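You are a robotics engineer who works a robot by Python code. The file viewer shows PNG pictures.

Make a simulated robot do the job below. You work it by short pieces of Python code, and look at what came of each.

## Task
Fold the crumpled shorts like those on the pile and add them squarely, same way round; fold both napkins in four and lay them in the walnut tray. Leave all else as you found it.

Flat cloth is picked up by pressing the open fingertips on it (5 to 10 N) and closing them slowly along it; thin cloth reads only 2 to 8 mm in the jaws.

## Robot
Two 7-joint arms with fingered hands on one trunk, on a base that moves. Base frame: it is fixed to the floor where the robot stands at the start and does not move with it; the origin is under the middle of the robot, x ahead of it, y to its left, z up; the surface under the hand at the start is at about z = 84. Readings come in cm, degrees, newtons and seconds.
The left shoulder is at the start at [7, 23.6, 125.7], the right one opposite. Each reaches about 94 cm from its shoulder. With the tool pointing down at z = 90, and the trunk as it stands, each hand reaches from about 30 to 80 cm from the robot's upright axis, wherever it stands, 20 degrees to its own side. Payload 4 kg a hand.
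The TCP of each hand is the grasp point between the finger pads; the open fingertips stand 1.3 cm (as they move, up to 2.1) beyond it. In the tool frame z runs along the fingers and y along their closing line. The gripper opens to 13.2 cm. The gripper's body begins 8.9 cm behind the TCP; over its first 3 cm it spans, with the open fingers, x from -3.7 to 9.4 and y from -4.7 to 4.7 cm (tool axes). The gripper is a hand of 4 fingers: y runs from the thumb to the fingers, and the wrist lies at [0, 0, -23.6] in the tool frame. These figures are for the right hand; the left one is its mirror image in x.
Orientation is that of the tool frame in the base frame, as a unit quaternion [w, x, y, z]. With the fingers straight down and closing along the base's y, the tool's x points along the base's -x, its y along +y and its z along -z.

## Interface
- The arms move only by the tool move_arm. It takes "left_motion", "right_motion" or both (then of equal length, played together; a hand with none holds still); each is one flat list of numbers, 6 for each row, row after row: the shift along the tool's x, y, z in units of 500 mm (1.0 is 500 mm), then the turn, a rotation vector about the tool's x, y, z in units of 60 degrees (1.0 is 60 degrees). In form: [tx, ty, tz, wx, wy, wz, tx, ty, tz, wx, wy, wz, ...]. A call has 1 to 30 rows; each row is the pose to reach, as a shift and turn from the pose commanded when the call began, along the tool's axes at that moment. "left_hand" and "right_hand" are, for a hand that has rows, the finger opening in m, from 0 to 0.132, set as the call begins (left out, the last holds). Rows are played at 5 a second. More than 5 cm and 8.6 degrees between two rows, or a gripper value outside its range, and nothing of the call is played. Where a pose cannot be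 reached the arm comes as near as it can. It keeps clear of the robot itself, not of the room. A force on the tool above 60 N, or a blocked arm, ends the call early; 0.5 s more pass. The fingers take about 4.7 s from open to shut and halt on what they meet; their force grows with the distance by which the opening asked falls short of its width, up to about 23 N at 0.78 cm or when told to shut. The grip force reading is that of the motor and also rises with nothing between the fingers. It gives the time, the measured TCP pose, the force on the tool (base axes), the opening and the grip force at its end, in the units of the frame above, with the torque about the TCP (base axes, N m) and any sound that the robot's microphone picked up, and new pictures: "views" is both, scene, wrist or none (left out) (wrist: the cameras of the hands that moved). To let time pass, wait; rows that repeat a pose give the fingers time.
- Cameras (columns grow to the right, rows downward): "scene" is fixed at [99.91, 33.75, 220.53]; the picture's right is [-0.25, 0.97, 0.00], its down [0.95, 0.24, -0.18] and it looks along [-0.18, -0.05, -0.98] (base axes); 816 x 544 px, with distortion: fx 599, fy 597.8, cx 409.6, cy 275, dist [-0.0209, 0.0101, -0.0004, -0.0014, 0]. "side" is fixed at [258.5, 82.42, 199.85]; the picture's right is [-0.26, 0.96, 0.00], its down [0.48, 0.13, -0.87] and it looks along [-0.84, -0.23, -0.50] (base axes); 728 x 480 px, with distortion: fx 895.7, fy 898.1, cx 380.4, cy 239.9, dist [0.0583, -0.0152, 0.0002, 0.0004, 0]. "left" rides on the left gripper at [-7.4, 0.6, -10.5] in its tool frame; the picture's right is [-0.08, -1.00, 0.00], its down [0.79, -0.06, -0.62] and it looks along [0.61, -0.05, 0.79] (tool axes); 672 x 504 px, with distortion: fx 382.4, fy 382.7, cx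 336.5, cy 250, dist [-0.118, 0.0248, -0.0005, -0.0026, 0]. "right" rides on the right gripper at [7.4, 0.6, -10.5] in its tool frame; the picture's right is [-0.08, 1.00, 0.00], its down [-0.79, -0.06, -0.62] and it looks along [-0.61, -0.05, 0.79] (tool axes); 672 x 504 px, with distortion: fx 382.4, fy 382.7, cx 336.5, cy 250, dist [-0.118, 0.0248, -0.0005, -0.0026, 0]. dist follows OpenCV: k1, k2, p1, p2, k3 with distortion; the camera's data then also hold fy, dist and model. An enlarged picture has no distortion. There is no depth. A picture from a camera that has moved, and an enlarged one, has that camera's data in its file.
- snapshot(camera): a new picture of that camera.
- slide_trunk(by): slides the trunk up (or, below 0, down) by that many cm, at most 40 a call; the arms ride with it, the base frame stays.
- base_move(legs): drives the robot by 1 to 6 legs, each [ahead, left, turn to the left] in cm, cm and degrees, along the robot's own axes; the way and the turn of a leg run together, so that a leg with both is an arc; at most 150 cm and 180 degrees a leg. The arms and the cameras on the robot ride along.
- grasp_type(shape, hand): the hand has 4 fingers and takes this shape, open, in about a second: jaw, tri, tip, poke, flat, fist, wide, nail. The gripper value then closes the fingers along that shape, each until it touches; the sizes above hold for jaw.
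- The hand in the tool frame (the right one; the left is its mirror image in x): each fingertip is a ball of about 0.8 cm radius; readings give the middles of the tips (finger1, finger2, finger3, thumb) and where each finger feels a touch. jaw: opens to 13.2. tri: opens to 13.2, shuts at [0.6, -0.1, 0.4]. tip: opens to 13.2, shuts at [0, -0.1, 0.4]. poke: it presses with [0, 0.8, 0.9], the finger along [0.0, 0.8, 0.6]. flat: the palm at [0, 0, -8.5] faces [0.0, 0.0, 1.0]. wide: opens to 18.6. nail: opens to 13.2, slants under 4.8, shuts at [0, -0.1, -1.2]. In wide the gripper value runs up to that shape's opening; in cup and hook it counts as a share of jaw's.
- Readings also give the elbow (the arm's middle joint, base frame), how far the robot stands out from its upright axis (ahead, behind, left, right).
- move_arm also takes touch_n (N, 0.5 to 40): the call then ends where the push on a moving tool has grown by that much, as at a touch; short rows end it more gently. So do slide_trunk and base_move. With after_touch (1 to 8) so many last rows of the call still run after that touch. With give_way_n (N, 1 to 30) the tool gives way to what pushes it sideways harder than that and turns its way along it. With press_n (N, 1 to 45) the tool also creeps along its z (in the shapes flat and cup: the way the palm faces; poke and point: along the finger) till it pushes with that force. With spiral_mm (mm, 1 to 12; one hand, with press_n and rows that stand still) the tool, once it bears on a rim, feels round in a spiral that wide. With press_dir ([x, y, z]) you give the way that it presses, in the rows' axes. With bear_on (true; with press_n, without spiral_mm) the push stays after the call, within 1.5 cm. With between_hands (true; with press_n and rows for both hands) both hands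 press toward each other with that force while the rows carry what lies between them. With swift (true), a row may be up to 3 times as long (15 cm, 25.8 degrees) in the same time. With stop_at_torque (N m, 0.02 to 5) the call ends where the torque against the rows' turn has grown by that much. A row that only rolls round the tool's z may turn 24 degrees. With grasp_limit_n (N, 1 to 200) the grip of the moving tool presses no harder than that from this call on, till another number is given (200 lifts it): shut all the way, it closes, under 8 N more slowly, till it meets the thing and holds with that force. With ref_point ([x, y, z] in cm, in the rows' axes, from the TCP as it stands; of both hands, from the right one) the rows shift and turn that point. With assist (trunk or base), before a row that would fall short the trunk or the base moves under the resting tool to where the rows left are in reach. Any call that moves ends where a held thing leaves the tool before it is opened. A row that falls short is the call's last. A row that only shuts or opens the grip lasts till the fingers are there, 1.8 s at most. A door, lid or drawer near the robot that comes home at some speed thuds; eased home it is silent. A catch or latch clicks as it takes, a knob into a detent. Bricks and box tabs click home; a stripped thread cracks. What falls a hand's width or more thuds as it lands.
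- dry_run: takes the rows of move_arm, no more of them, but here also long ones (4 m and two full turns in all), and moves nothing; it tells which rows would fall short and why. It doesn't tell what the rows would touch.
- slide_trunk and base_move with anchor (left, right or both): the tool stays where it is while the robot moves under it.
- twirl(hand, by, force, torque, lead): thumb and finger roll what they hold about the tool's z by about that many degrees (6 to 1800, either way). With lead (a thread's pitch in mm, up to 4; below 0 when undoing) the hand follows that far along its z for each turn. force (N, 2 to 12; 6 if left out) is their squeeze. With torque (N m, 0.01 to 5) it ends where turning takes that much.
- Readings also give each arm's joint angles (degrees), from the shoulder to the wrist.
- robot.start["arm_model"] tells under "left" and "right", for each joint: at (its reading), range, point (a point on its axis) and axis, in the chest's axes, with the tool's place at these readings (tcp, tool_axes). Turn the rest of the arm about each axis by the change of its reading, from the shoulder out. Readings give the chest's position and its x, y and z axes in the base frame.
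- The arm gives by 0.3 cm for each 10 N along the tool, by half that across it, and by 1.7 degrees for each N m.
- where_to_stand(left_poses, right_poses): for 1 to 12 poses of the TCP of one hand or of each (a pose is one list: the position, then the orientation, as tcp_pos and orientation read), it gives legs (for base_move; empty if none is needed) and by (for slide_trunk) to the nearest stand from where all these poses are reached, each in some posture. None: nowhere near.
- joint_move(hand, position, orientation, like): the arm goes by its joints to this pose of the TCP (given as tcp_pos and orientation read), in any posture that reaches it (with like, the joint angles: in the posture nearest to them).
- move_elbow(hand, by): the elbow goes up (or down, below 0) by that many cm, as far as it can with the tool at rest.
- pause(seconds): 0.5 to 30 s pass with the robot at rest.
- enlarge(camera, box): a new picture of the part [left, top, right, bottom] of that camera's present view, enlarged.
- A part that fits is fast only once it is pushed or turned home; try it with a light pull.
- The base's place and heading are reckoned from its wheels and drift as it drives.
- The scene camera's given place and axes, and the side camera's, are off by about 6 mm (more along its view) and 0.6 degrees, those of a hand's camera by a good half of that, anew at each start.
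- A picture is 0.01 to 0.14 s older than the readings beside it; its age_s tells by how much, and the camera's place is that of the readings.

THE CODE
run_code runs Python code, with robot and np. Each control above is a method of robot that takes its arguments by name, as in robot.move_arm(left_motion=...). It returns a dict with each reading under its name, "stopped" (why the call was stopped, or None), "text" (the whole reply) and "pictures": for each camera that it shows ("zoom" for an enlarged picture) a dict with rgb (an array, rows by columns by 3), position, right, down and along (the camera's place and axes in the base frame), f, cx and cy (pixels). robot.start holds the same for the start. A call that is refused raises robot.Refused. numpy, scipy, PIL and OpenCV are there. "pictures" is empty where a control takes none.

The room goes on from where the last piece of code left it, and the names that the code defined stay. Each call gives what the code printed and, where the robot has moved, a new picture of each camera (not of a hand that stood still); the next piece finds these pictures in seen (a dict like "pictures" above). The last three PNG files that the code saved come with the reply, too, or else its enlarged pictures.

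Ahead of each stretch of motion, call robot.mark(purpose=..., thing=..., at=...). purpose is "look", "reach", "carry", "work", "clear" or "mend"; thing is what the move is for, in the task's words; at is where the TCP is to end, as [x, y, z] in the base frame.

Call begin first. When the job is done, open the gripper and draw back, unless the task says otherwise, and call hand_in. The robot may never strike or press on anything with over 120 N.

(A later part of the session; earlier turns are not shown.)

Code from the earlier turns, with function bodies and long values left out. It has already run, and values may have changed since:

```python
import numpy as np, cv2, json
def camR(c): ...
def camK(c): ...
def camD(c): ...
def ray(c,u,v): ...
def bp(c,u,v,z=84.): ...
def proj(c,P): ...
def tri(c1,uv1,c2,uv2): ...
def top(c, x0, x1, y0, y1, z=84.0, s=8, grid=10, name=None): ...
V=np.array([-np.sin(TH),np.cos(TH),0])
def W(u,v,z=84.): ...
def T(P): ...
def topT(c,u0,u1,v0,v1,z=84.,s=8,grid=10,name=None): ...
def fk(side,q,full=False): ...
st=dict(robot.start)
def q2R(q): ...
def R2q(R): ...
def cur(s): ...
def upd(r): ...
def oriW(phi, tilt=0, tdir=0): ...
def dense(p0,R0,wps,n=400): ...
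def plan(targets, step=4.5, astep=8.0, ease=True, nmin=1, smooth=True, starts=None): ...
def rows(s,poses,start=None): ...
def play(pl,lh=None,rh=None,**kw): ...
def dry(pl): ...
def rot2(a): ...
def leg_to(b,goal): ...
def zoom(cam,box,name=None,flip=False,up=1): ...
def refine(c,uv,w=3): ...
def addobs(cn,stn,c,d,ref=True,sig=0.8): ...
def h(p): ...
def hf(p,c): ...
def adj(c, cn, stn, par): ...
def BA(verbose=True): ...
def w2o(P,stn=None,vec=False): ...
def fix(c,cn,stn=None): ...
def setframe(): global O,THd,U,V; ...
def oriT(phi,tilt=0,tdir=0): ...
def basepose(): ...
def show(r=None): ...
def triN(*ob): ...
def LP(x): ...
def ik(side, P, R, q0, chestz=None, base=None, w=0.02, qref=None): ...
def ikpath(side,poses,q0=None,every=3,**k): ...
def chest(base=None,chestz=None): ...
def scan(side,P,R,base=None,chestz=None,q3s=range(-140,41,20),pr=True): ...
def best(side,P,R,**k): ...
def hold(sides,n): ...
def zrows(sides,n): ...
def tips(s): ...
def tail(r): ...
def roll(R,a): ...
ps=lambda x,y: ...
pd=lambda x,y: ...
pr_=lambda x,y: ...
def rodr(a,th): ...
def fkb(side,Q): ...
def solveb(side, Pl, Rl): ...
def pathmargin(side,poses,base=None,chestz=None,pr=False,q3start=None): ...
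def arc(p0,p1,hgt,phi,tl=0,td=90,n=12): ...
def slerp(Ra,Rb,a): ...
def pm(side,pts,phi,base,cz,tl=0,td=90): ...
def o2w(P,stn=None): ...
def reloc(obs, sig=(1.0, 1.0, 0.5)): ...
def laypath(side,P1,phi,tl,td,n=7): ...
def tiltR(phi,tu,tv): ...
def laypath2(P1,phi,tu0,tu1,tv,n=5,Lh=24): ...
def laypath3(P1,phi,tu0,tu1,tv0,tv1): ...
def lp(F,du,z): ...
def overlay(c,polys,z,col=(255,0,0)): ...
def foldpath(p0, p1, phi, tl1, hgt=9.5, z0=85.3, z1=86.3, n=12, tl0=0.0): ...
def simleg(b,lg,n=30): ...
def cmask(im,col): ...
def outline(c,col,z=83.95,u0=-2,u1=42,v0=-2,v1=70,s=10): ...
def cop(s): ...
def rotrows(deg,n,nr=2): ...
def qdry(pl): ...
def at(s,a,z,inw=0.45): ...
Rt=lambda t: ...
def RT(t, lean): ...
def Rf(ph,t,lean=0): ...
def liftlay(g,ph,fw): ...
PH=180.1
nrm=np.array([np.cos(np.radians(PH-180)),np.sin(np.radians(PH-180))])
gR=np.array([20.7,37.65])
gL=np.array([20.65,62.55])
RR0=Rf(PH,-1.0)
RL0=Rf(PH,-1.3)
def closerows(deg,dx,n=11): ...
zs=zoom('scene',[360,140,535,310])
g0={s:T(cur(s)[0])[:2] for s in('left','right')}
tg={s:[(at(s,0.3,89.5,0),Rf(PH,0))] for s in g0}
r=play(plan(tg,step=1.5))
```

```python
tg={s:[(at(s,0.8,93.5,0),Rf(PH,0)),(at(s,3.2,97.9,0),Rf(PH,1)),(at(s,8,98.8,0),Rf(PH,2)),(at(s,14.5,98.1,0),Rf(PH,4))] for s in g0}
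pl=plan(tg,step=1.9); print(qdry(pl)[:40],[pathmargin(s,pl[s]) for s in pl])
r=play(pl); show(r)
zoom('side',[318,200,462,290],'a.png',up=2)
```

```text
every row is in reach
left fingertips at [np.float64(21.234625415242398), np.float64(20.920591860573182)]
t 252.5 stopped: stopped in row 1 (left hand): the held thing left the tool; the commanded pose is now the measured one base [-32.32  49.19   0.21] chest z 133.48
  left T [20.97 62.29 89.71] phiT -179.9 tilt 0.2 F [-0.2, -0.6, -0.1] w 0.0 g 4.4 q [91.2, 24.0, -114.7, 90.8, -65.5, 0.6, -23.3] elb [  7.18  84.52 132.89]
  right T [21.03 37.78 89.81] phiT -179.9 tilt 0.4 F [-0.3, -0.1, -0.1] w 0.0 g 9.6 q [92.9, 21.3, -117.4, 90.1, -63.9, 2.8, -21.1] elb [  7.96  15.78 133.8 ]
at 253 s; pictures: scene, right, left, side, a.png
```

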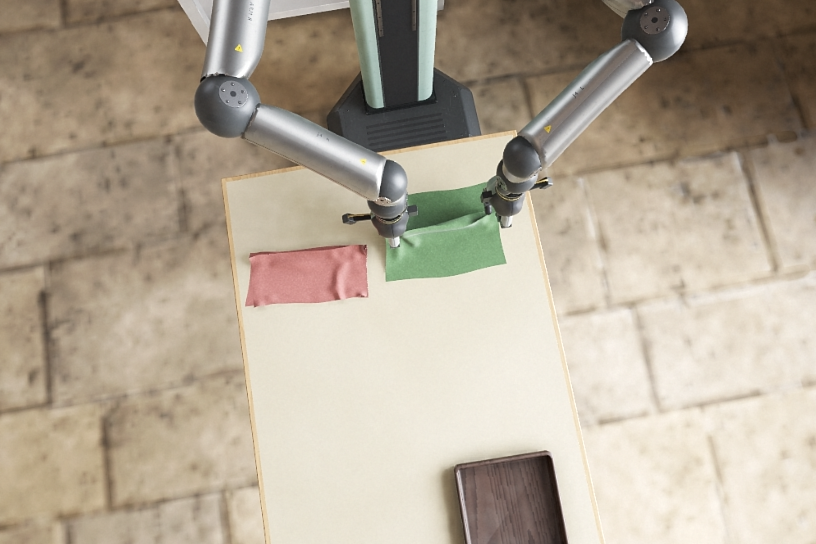

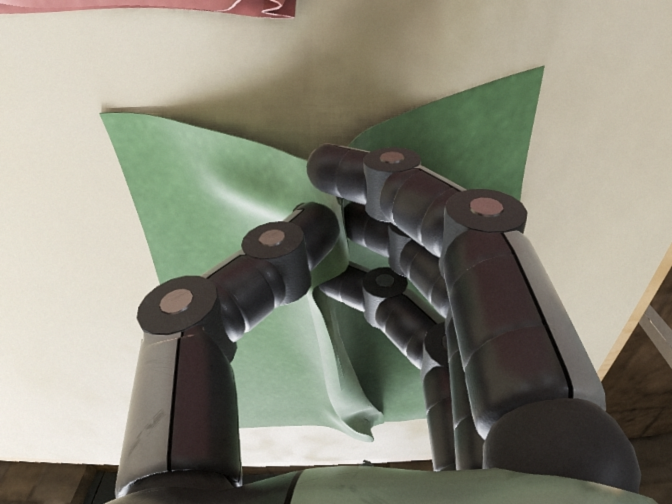

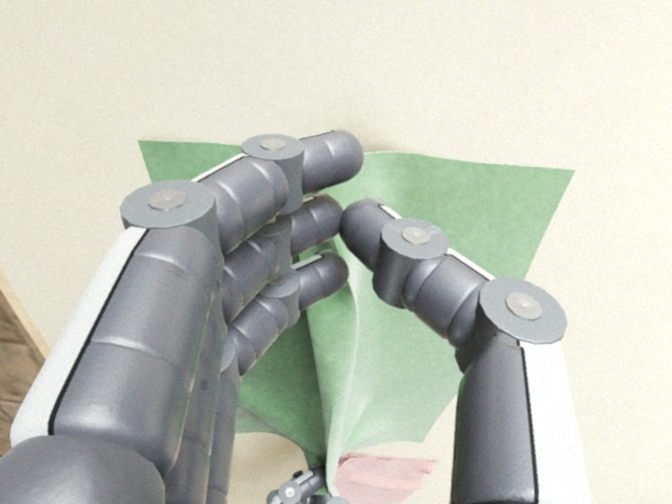

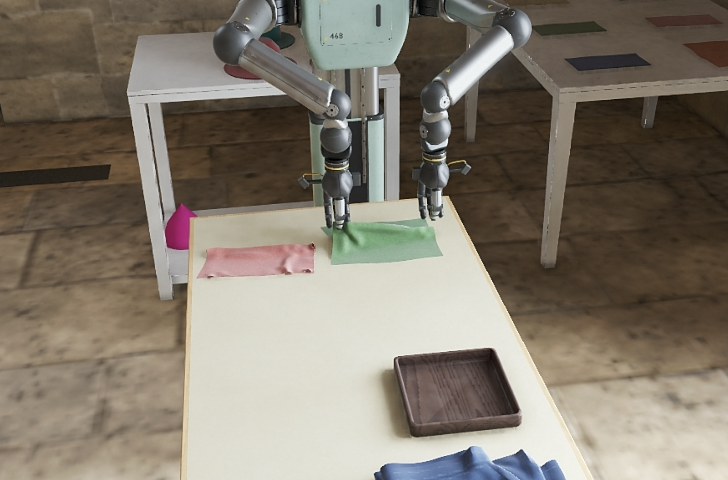

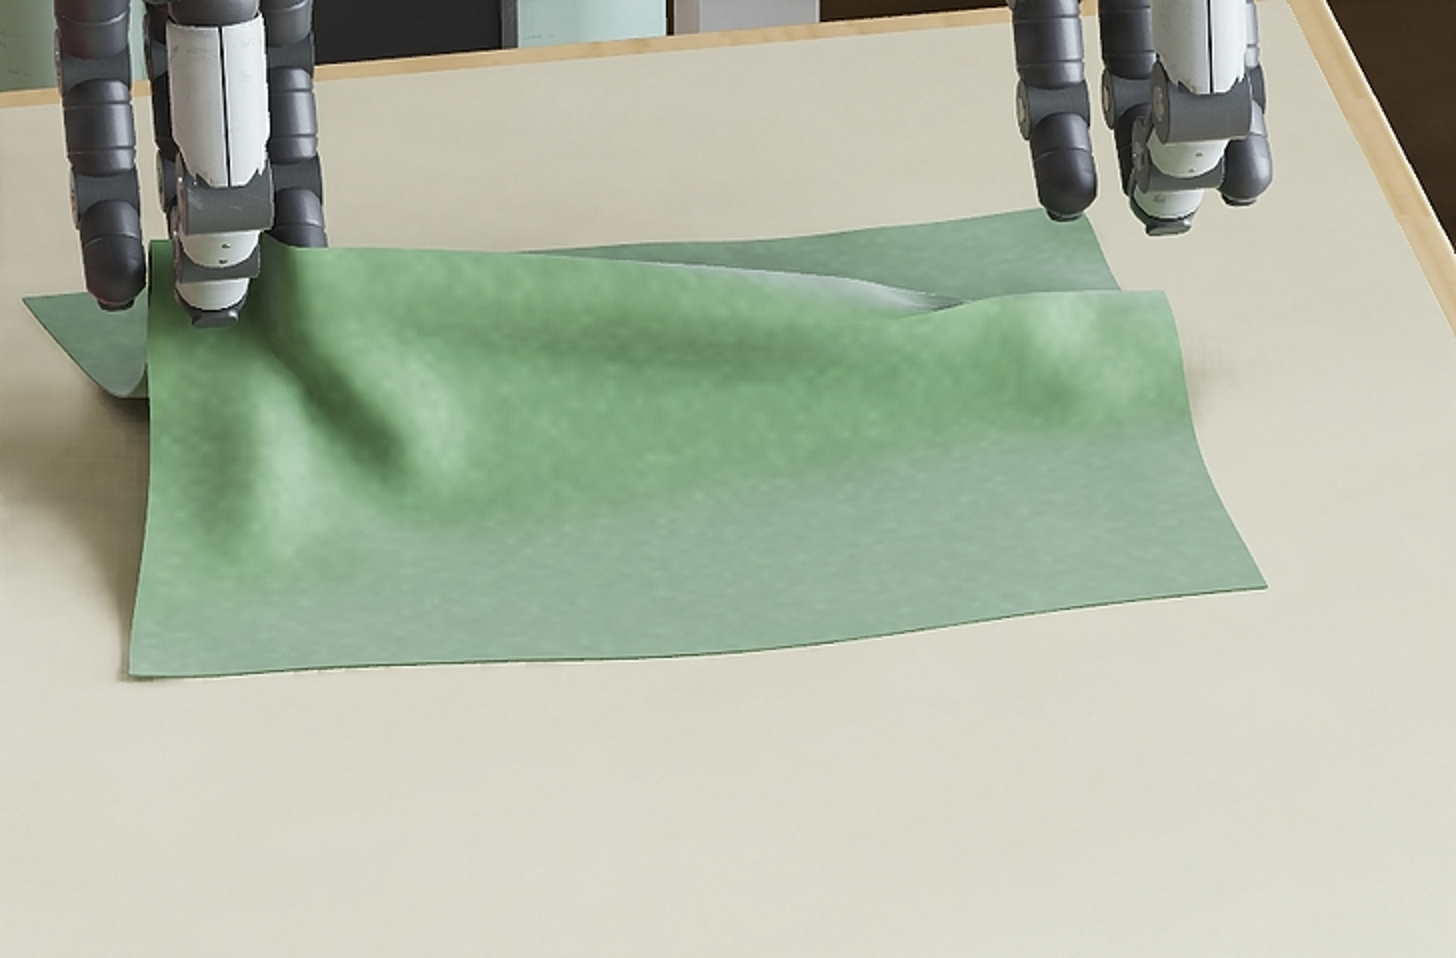

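```python
sdz=zoom('side',[318,200,462,290]); z2=zoom('right',[290,370,450,490],'a.png',up=2)
z1=zoom('left',[220,90,460,330],'b.png',up=2)
zs=zoom('scene',[440,170,540,280],'c.png',up=1); print(zs['rgb'].shape)
```

```text
(542, 816, 3)
at 253 s; pictures: a.png, b.png, c.png
```

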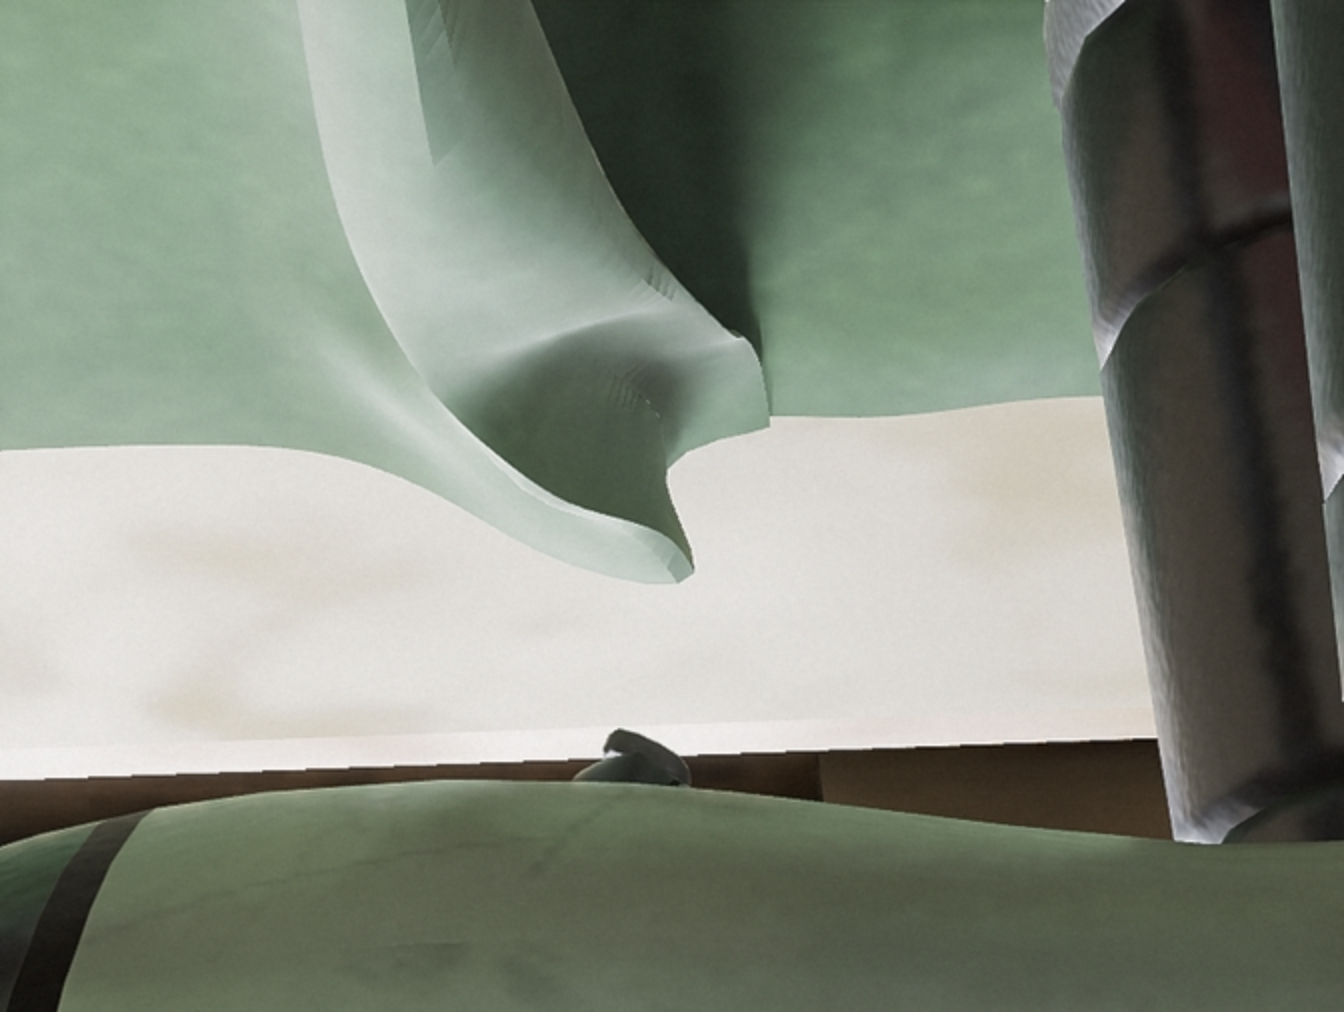

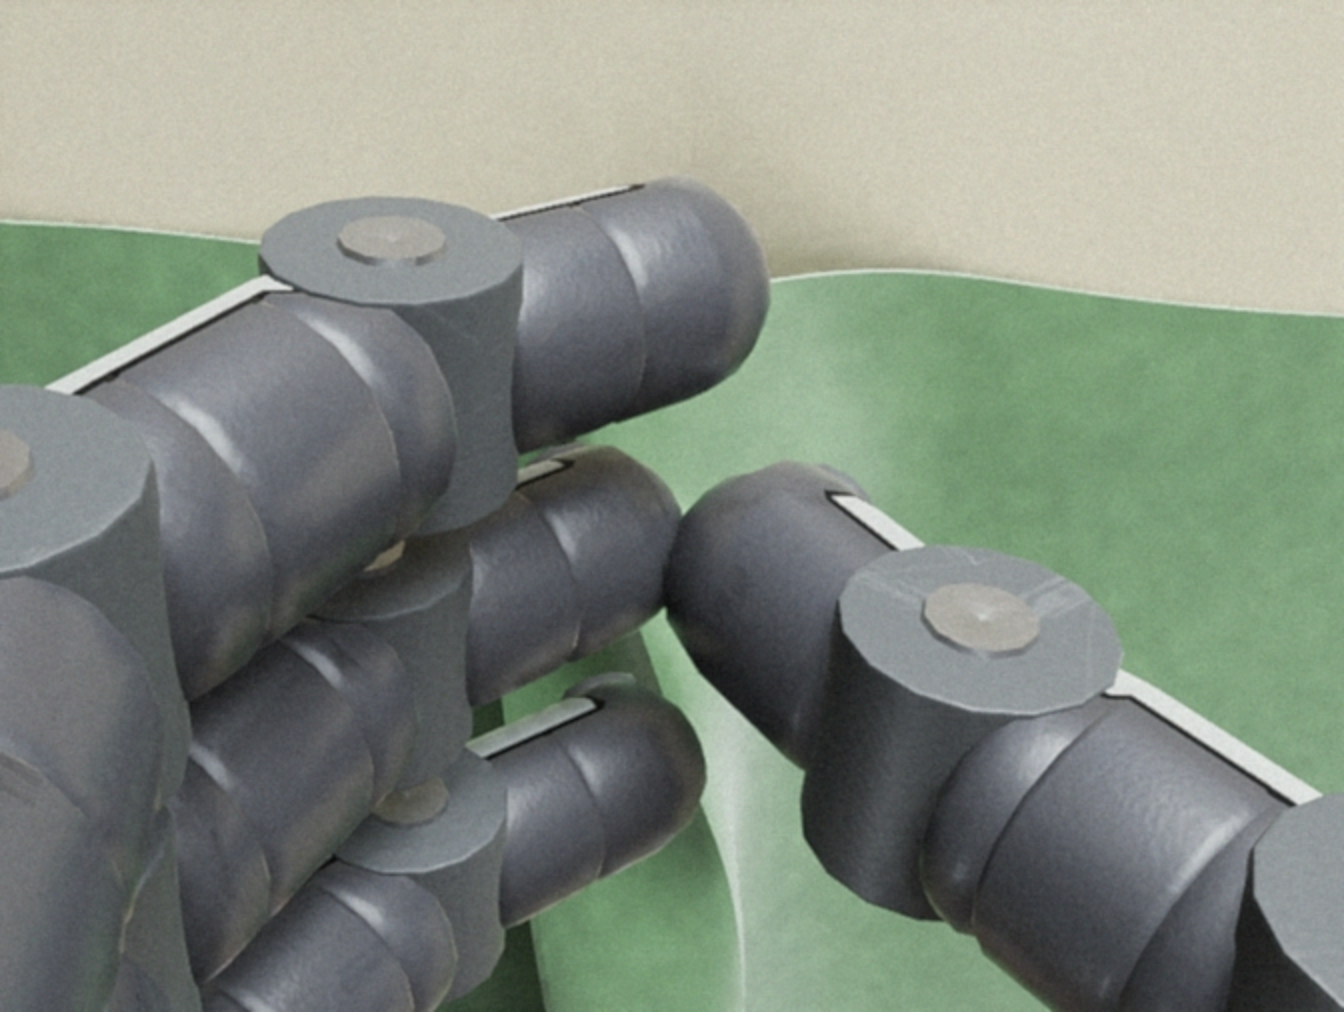

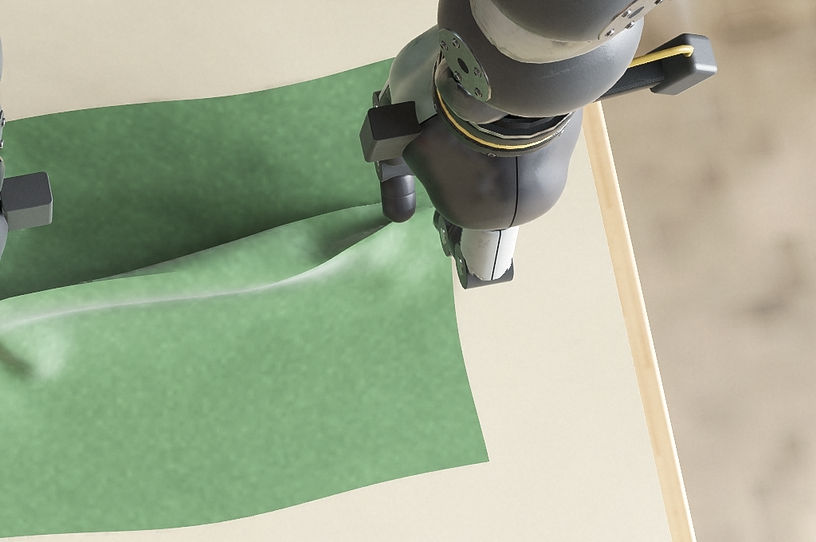

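```python
cs=fix(sdz,'side'); cr=fix(z2,'right'); cl=fix(seen['left'],'left'); cr0=fix(seen['right'],'right'); csc=fix(zs,'scene')
P1,e=triN((cs,h((1165,291))),(cr,h((685,578)))); print('top lobe',P1,e)
for v in(62.5,63):
    for p in[(770,428),(667,470),(685,578),(520,535),(400,472),(270,446),(830,418),(745,340)]:
        d=ray(cr,*h(p)); o=np.array(cr['position']); t=(v-T(o)[1])/(d@V); print(v,p,T(o+t*d))
print('L corners',T(bp(cl,137.5,140,84.0)),T(bp(cl,575,170,84.0)),'R corners',T(bp(cr0,99,112,84.1)),T(bp(cr0,545,65,84.0)))
print('edge',T(bp(cl,400,152,84.3)),T(bp(cl,450,158,84.0)),T(bp(cl,240,144,84.0)))
```

```text
top lobe [20.   63.05 85.61] [0. 0.]
62.5 (770, 428) [18.91 62.5  84.26]
62.5 (667, 470) [20.11 62.5  84.67]
62.5 (685, 578) [20.01 62.5  85.86]
62.5 (520, 535) [21.78 62.5  85.32]
62.5 (400, 472) [23.11 62.5  84.55]
62.5 (270, 446) [24.59 62.5  84.18]
62.5 (830, 418) [18.23 62.5  84.17]
62.5 (745, 340) [19.09 62.5  83.21]
63 (770, 428) [18.89 63.   84.  ]
63 (667, 470) [20.1  63.   84.43]
63 (685, 578) [20.   63.   85.63]
63 (520, 535) [21.8  63.   85.08]
63 (400, 472) [23.14 63.   84.3 ]
63 (270, 446) [24.65 63.   83.93]
63 (830, 418) [18.19 63.   83.92]
63 (745, 340) [19.06 63.   82.94]
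L corners [11.86 62.26 84.  ] [32.18 62.55 84.  ] R corners [31.4  34.35 84.1 ] [11.94 34.03 84.  ]
edge [23.52 62.67 84.3 ] [25.91 62.47 84.  ] [16.5  62.34 84.  ]
at 253 s; pictures: none, as the robot has not moved
```

```python
robot.mark(purpose='mend',thing='green napkin',at=LP(W(20.7,60.0,85.3)))
RL0=Rf(PH,-1.1)
zs_=[89.6,89.4,89.2,88.9,88.5,87.9,87.2,86.6,86.1]
P0=T(cur('left')[0]); pl={'left':[(W(*(P0[:2]+(np.array([20.7,60.0])-P0[:2])*min(1,(i+1)/6)),z),RL0) for i,z in enumerate(zs_)]}
r=play(pl,lh=4.7)
r=upd(robot.move_arm(**zrows(['left'],6),press_n=8)); print(cop('left'),tips('left'))
r=upd(robot.move_arm(**zrows(['left'],13),left_hand=0.117,press_n=8)); show(r); print(cop('left'),tips('left'))
zoom('side',[318,200,462,290],'a.png',up=2)
zs=zoom('scene',[360,140,535,310]); topT(fix(zs,'scene'),-2,42,30,72,83.95,16,5,'b.png');
```

```text
{'Ft': array([-0.7,  1.3, -9.7]), 'Mt': array([19.4, -4.8, -4.1]), 'y': np.float64(-2.17), 'x': np.float64(-0.4)} [[17.64 62.32 84.92]
 [17.65 60.05 84.77]
 [17.66 57.73 84.78]
 [23.99 60.03 85.01]]
t 260.5 stopped: None base [-32.32  49.19   0.21] chest z 133.46
  left T [20.8  59.95 85.17] phiT -179.8 tilt 0.4 F [0.7, 0.3, 6.5] w 11.63 g 0.1 q [85.9, 18.9, -115.7, 84.2, -62.9, -1.1, -24.1] elb [  7.91  81.52 129.71]
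  right T [20.98 37.79 89.84] phiT -179.8 tilt 0.5 F [-0.3, -0.1, 0.0] w 0.0 g 10.0 q [92.9, 21.2, -117.3, 90.0, -64.0, 2.9, -21.2] elb [  7.89  15.91 133.79]
{'Ft': array([-0. , -0.7, -6.5]), 'Mt': array([34.6, -5. , -1. ]), 'y': np.float64(-5.18), 'x': np.float64(-0.77)} [[14.16 62.25 84.75]
 [14.17 59.93 84.73]
 [14.05 57.67 84.73]
 [27.45 60.03 84.77]]
at 261 s; pictures: scene, left, side, a.png, b.png
```

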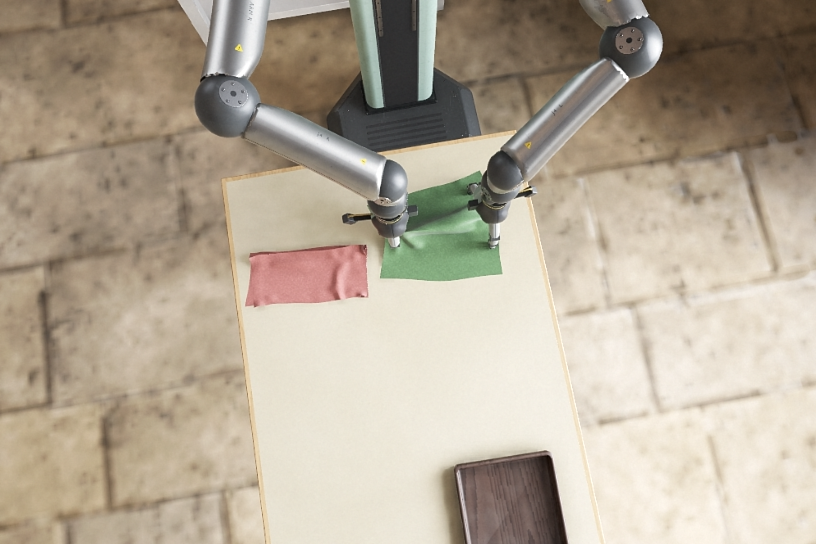

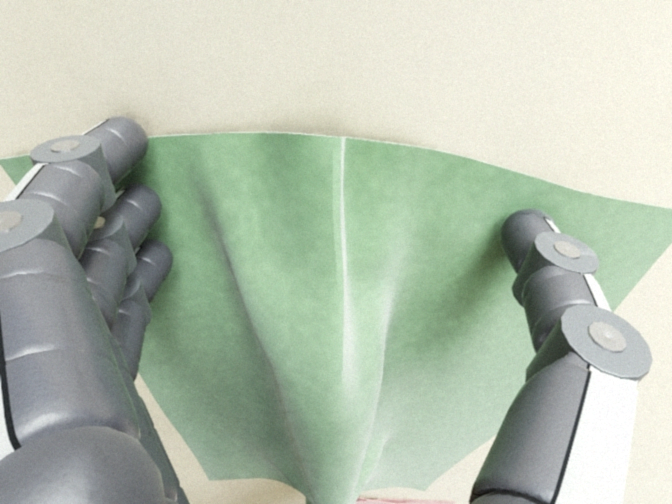

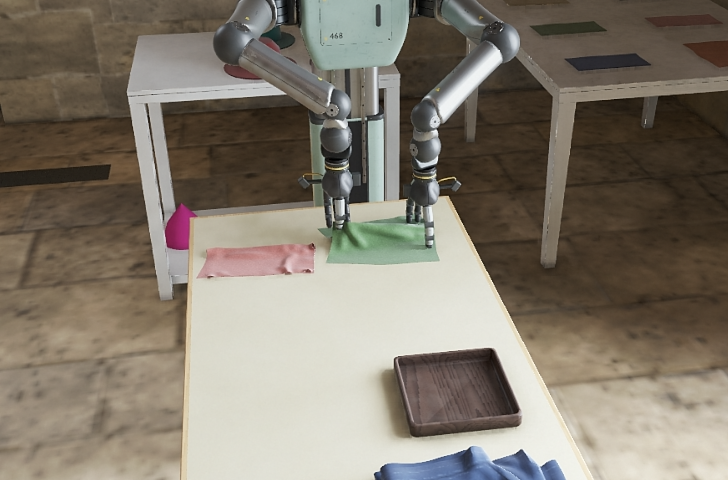

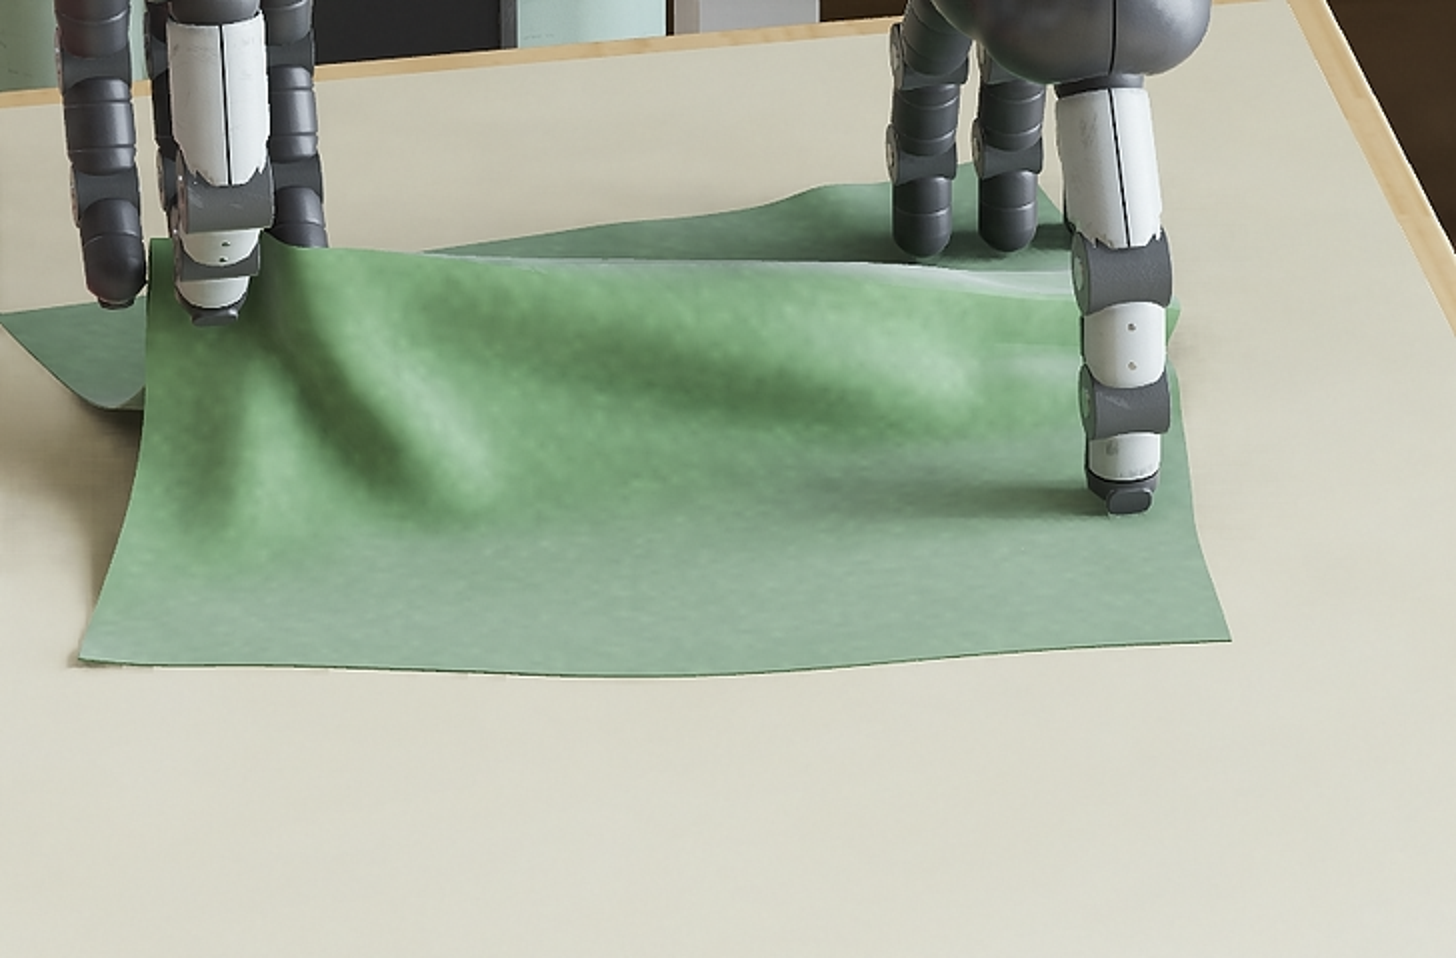

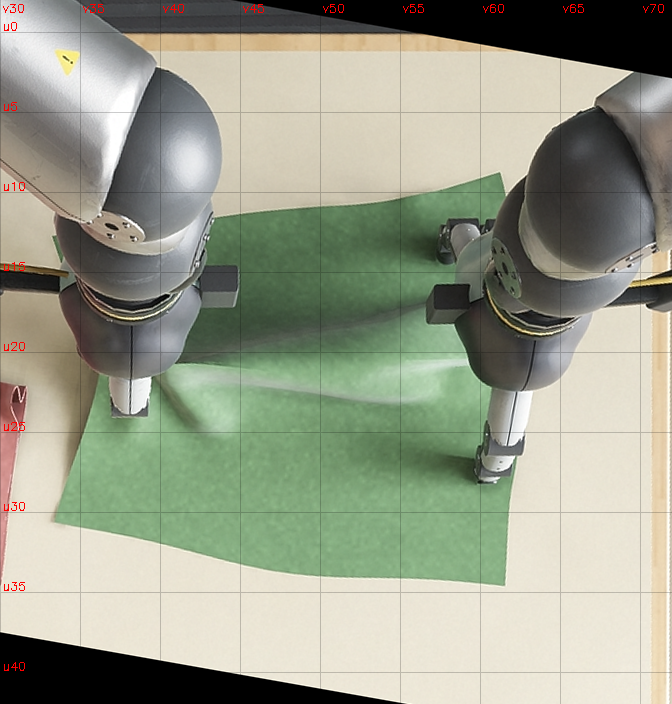

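```python
z2=zoom('right',[230,350,490,490],'a.png',up=2); cr=fix(z2,'right')
im=z2['rgb']; m=cmask(cv2.GaussianBlur(im,(0,0),0.8),'green')
cl=fix(seen['left'],'left')
for p in [(150,135),(200,134),(260,132),(310,135),(343,139),(400,143),(440,150),(470,158),(520,173),(570,190),(670,209),(2,160)]:
    print(p,[T(bp(cl,*p,z)).round(1) for z in(84.0,85.0,85.6)])
```

```text
(150, 135) [array([14.5, 62.2, 84. ]), array([15. , 62.6, 85. ]), array([15.3, 62.9, 85.6])]
(200, 134) [array([16.2, 62.3, 84. ]), array([16.5, 62.8, 85. ]), array([16.7, 63. , 85.6])]
(260, 132) [array([18.1, 62.5, 84. ]), array([18.2, 62.9, 85. ]), array([18.4, 63.2, 85.6])]
(310, 135) [array([19.6, 62.5, 84. ]), array([19.6, 63. , 85. ]), array([19.7, 63.2, 85.6])]
(343, 139) [array([20.6, 62.5, 84. ]), array([20.6, 62.9, 85. ]), array([20.6, 63.2, 85.6])]
(400, 143) [array([22.4, 62.5, 84. ]), array([22.2, 62.9, 85. ]), array([22.1, 63.2, 85.6])]
(440, 150) [array([23.7, 62.4, 84. ]), array([23.4, 62.9, 85. ]), array([23.2, 63.1, 85.6])]
(470, 158) [array([24.8, 62.3, 84. ]), array([24.4, 62.7, 85. ]), array([24.1, 63. , 85.6])]
(520, 173) [array([26.6, 61.9, 84. ]), array([26.1, 62.4, 85. ]), array([25.7, 62.7, 85.6])]
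(570, 190) [array([28.7, 61.5, 84. ]), array([28., 62., 85.]), array([27.5, 62.3, 85.6])]
(670, 209) [array([33.2, 61.2, 84. ]), array([32.1, 61.7, 85. ]), array([31.4, 62. , 85.6])]
(2, 160) [array([ 8.9, 61. , 84. ]), array([ 9.9, 61.6, 85. ]), array([10.5, 61.9, 85.6])]
at 261 s; pictures: a.png
```

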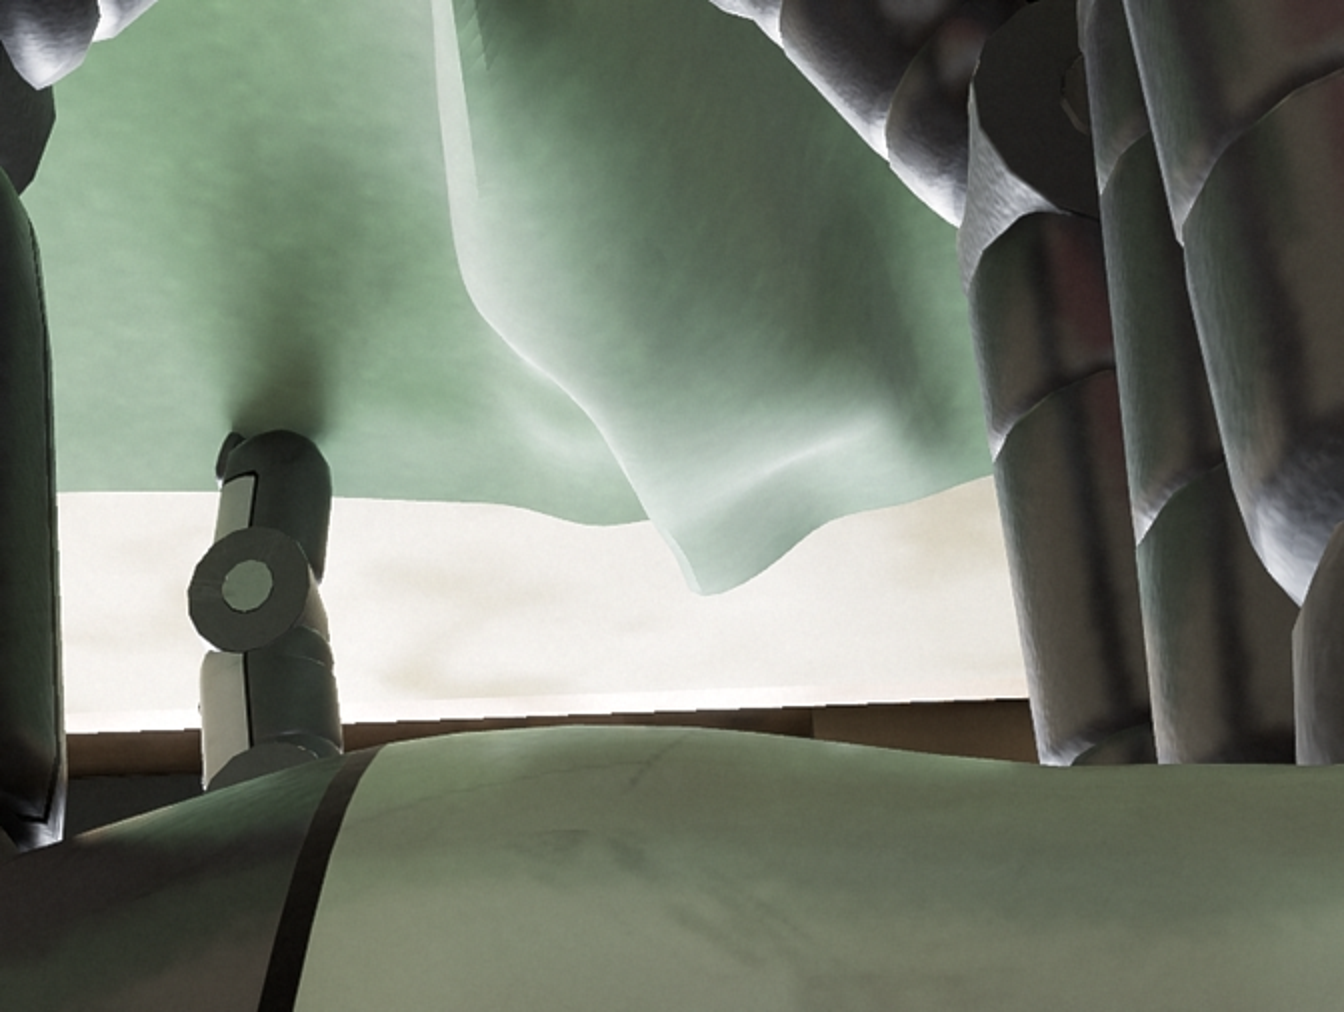

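```python
RL0=Rf(PH,-0.7); P0=T(cur('left')[0]); g=np.array([21.45,60.4])
zs_=[86.0,86.8,87.2,87.4,87.4,87.4,87.4,87.4,87.4,87.4,87.3,87.2,87.0,86.7,86.3,86.0]
pl={'left':[(W(*(P0[:2]+(g-P0[:2])*np.clip((i-2)/10,0,1)),z),RL0) for i,z in enumerate(zs_)]}
# the first two rows lift before the fingers start to close
r=play({'left':pl['left'][:2]}); r=play({'left':pl['left'][2:]},lh=3.8)
r=upd(robot.move_arm(**zrows(['left'],6),press_n=9)); show(r); print(cop('left'),tips('left'))
z2=zoom('right',[230,350,490,490],'a.png',up=1)
```

```text
t 266.1 stopped: None base [-32.32  49.19   0.21] chest z 133.49
  left T [21.51 60.36 85.27] phiT -179.8 tilt 0.7 F [-0.1, 0.8, 9.7] w 3.89 g 0.0 q [85.8, 19.3, -115.2, 82.8, -62.9, -0.3, -25.8] elb [  7.77  81.76 129.7 ]
  right T [20.98 37.79 89.8 ] phiT -179.8 tilt 0.5 F [-0.3, -0.1, -0.1] w 0.0 g 10.2 q [92.9, 21.2, -117.4, 89.9, -63.9, 2.9, -21.2] elb [  7.89  15.91 133.81]
{'Ft': array([-0.7, -0.1, -9.7]), 'Mt': array([ 0.9, -7.2, -0.1]), 'y': np.float64(-0.07), 'x': np.float64(-0.65)} [[18.8  62.63 84.8 ]
 [18.75 60.36 84.81]
 [18.79 58.01 84.74]
 [24.41 60.37 84.9 ]]
at 266 s; pictures: scene, left, side, a.png
```

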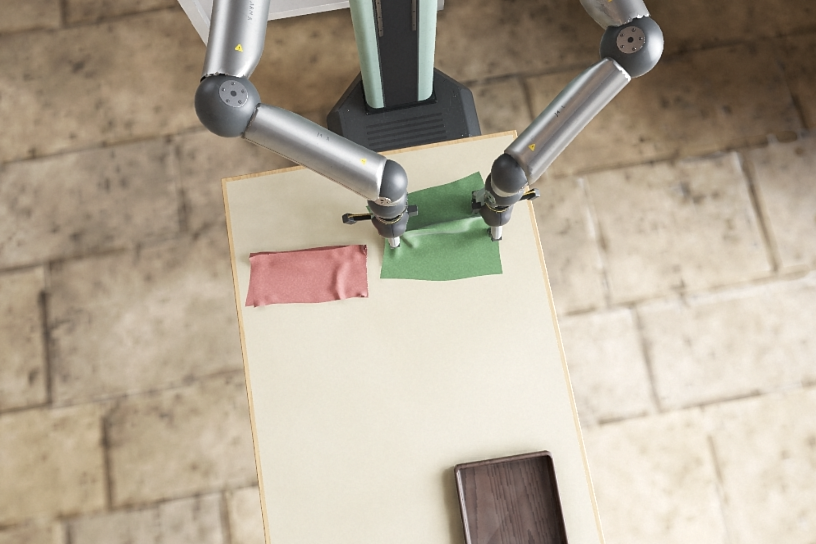

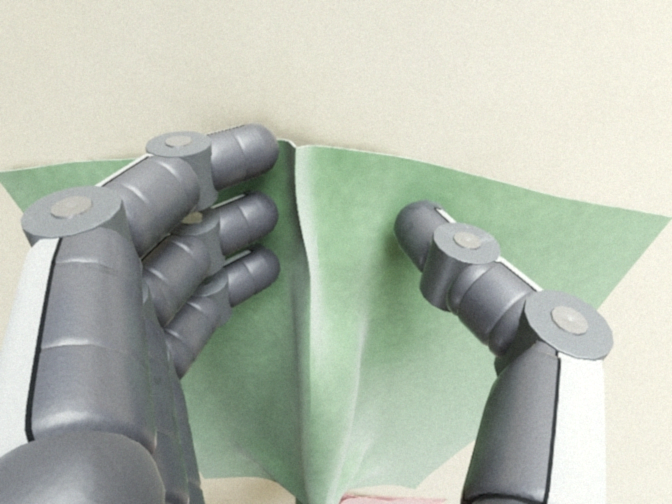

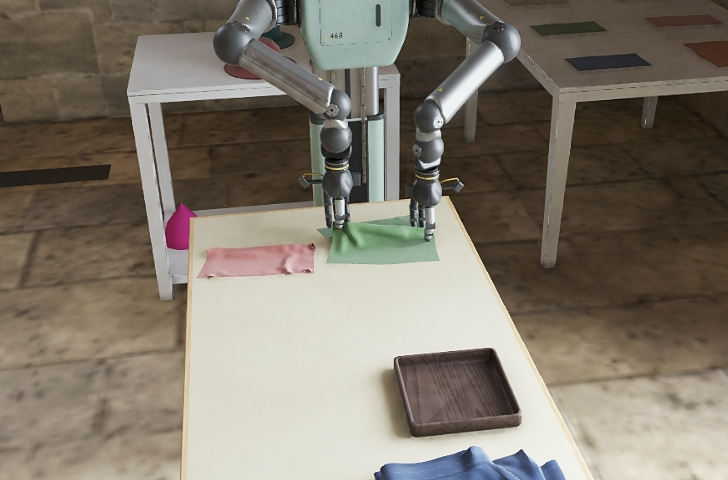

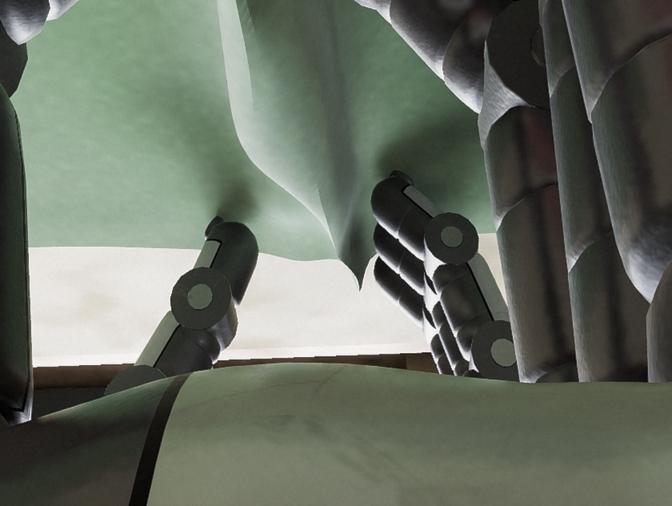

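```python
r=upd(robot.move_arm(left_motion=closerows(0.0,0.0),left_hand=0,press_n=8.5,grasp_limit_n=11)); show(r); print(cop('left'),st['left_fingertips'])
zoom('side',[318,200,462,290],'a.png',up=2)
z1=zoom('left',[220,90,460,330],'b.png',up=1)
zs=zoom('scene',[360,140,535,310]); topT(fix(zs,'scene'),-2,42,30,72,83.95,16,5,'c.png');
```

```text
t 271.1 stopped: None base [-32.32  49.19   0.21] chest z 133.48
  left T [21.54 60.26 85.29] phiT -179.9 tilt 0.8 F [0.2, -0.9, 10.1] w 0.0 g 11.3 q [85.7, 19.3, -115.1, 82.7, -62.9, -0.2, -25.9] elb [  7.77  81.76 129.7 ]
  right T [20.99 37.79 89.82] phiT -179.8 tilt 0.5 F [-0.3, 0.3, -0.1] w 0.0 g 10.0 q [92.9, 21.2, -117.3, 90.0, -64.0, 2.9, -21.2] elb [  7.89  15.91 133.81]
{'Ft': array([  1. ,   0.3, -10.1]), 'Mt': array([-0.7, -3.5, -1. ]), 'y': np.float64(0.03), 'x': np.float64(-0.48)} [[-2.3, 0.03, 0.37], [0.07, 0.67, 0.5], [2.26, -0.17, 0.4], [0.06, -1.11, 0.27]]
at 271 s; pictures: scene, left, side, a.png, b.png, c.png
```

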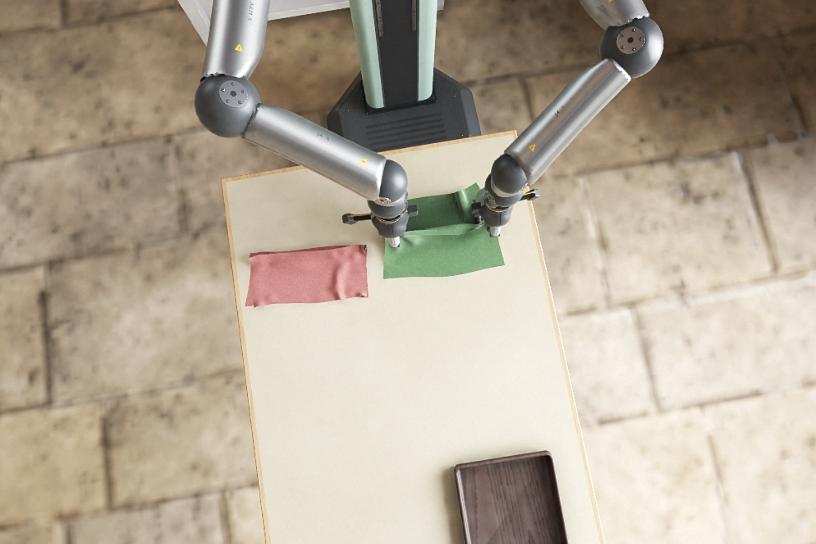

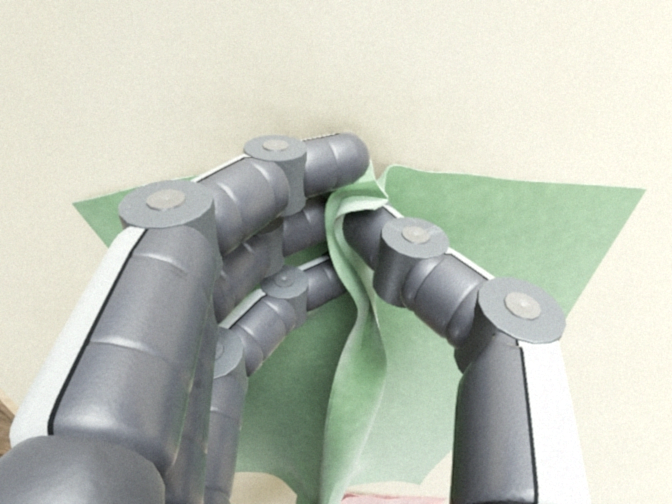

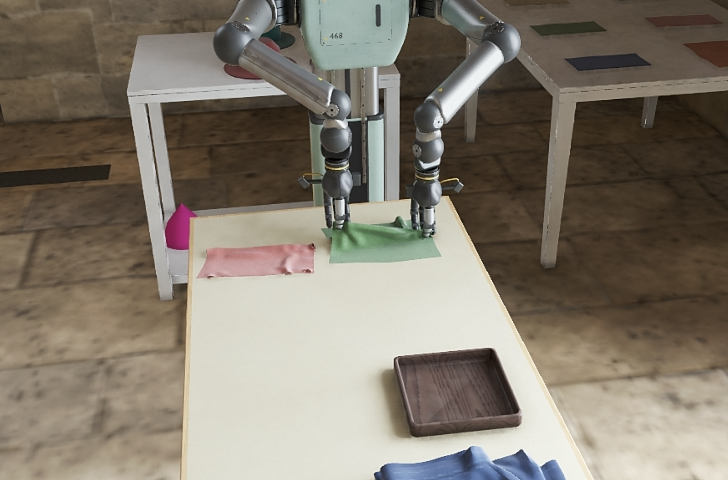

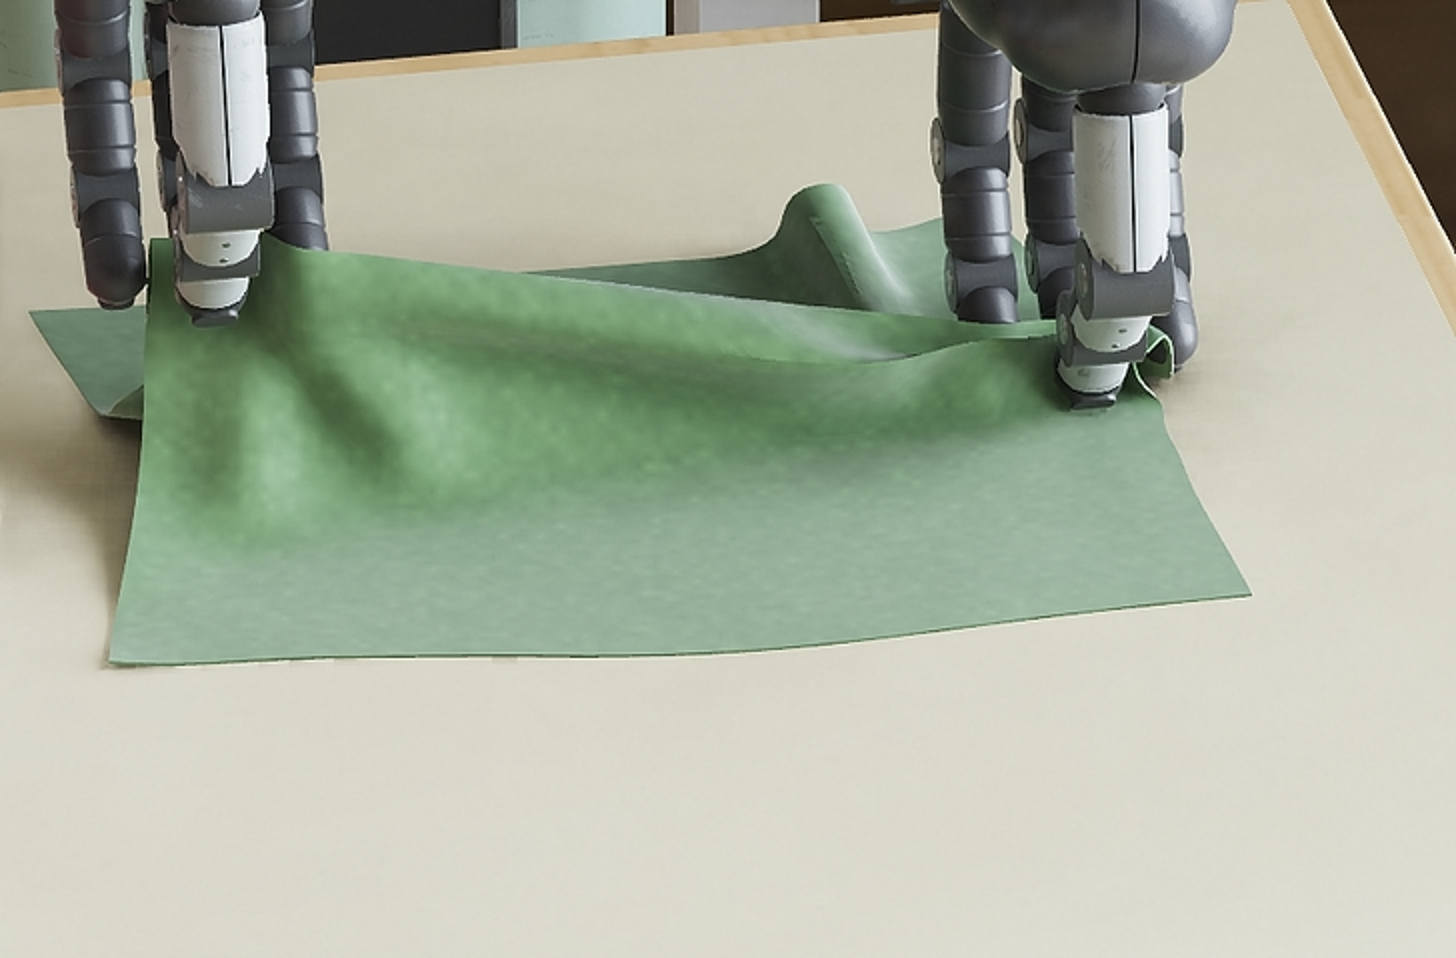

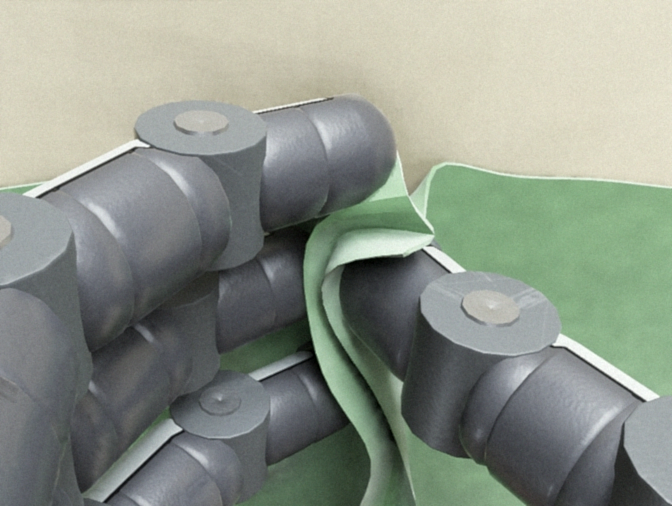

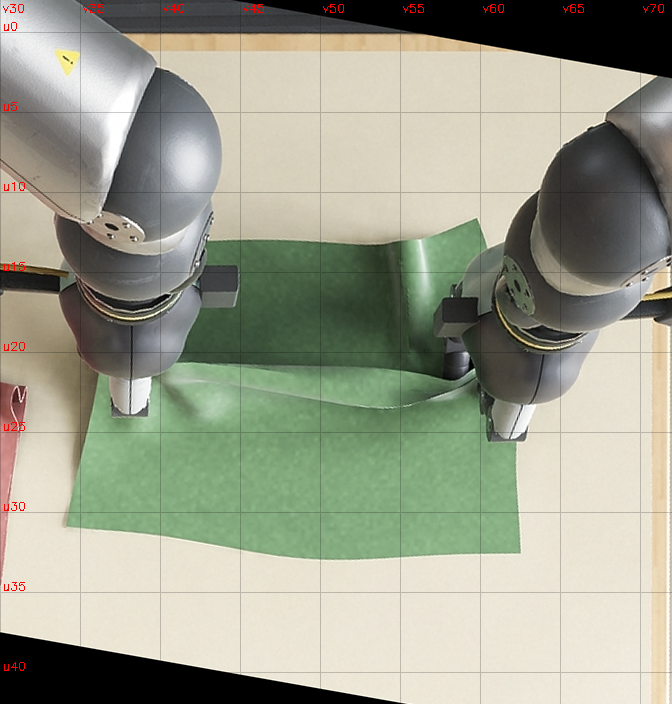

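```python
g0={'right':np.array([21.0,37.8]),'left':np.array([21.1,61.0])}
robot.mark(purpose='work',thing='green napkin',at=LP(at('right',0,86.5,0)))
dz={'right':0,'left':-0.9}
tg={s:[(at(s,0.5,93.0+dz[s],0),Rf(PH,0)),(at(s,3,97.9+dz[s],0),Rf(PH,1)),(at(s,8,98.8+dz[s],0),Rf(PH,2)),(at(s,14.5,98.2+dz[s],0),Rf(PH,4))] for s in g0}
pl=plan(tg,step=1.9); print(qdry(pl)[:40],[pathmargin(s,pl[s]) for s in pl])
r=play(pl); show(r)
zoom('side',[318,200,462,290],'a.png',up=2)
```

```text
every row is in reach
left fingertips at [np.float64(20.627878031942267), np.float64(21.230014602642143)]
t 274.7 stopped: None base [-32.32  49.19   0.21] chest z 133.53
  left T [35.62 60.92 96.98] phiT -180.1 tilt 3.9 F [0.4, -1.4, 0.1] w 0.0 g 10.7 q [96.8, 7.8, -119.4, 55.3, -67.1, 18.1, -39.8] elb [  9.    74.99 136.1 ]
  right T [35.6  37.78 98.2 ] phiT -179.8 tilt 4.2 F [-0.5, 0.7, -0.1] w 0.0 g 9.7 q [98.1, 9.4, -118.5, 57.8, -67.6, 17.6, -38.9] elb [  9.06  22.89 137.  ]
at 275 s; pictures: scene, right, left, side, a.png
```

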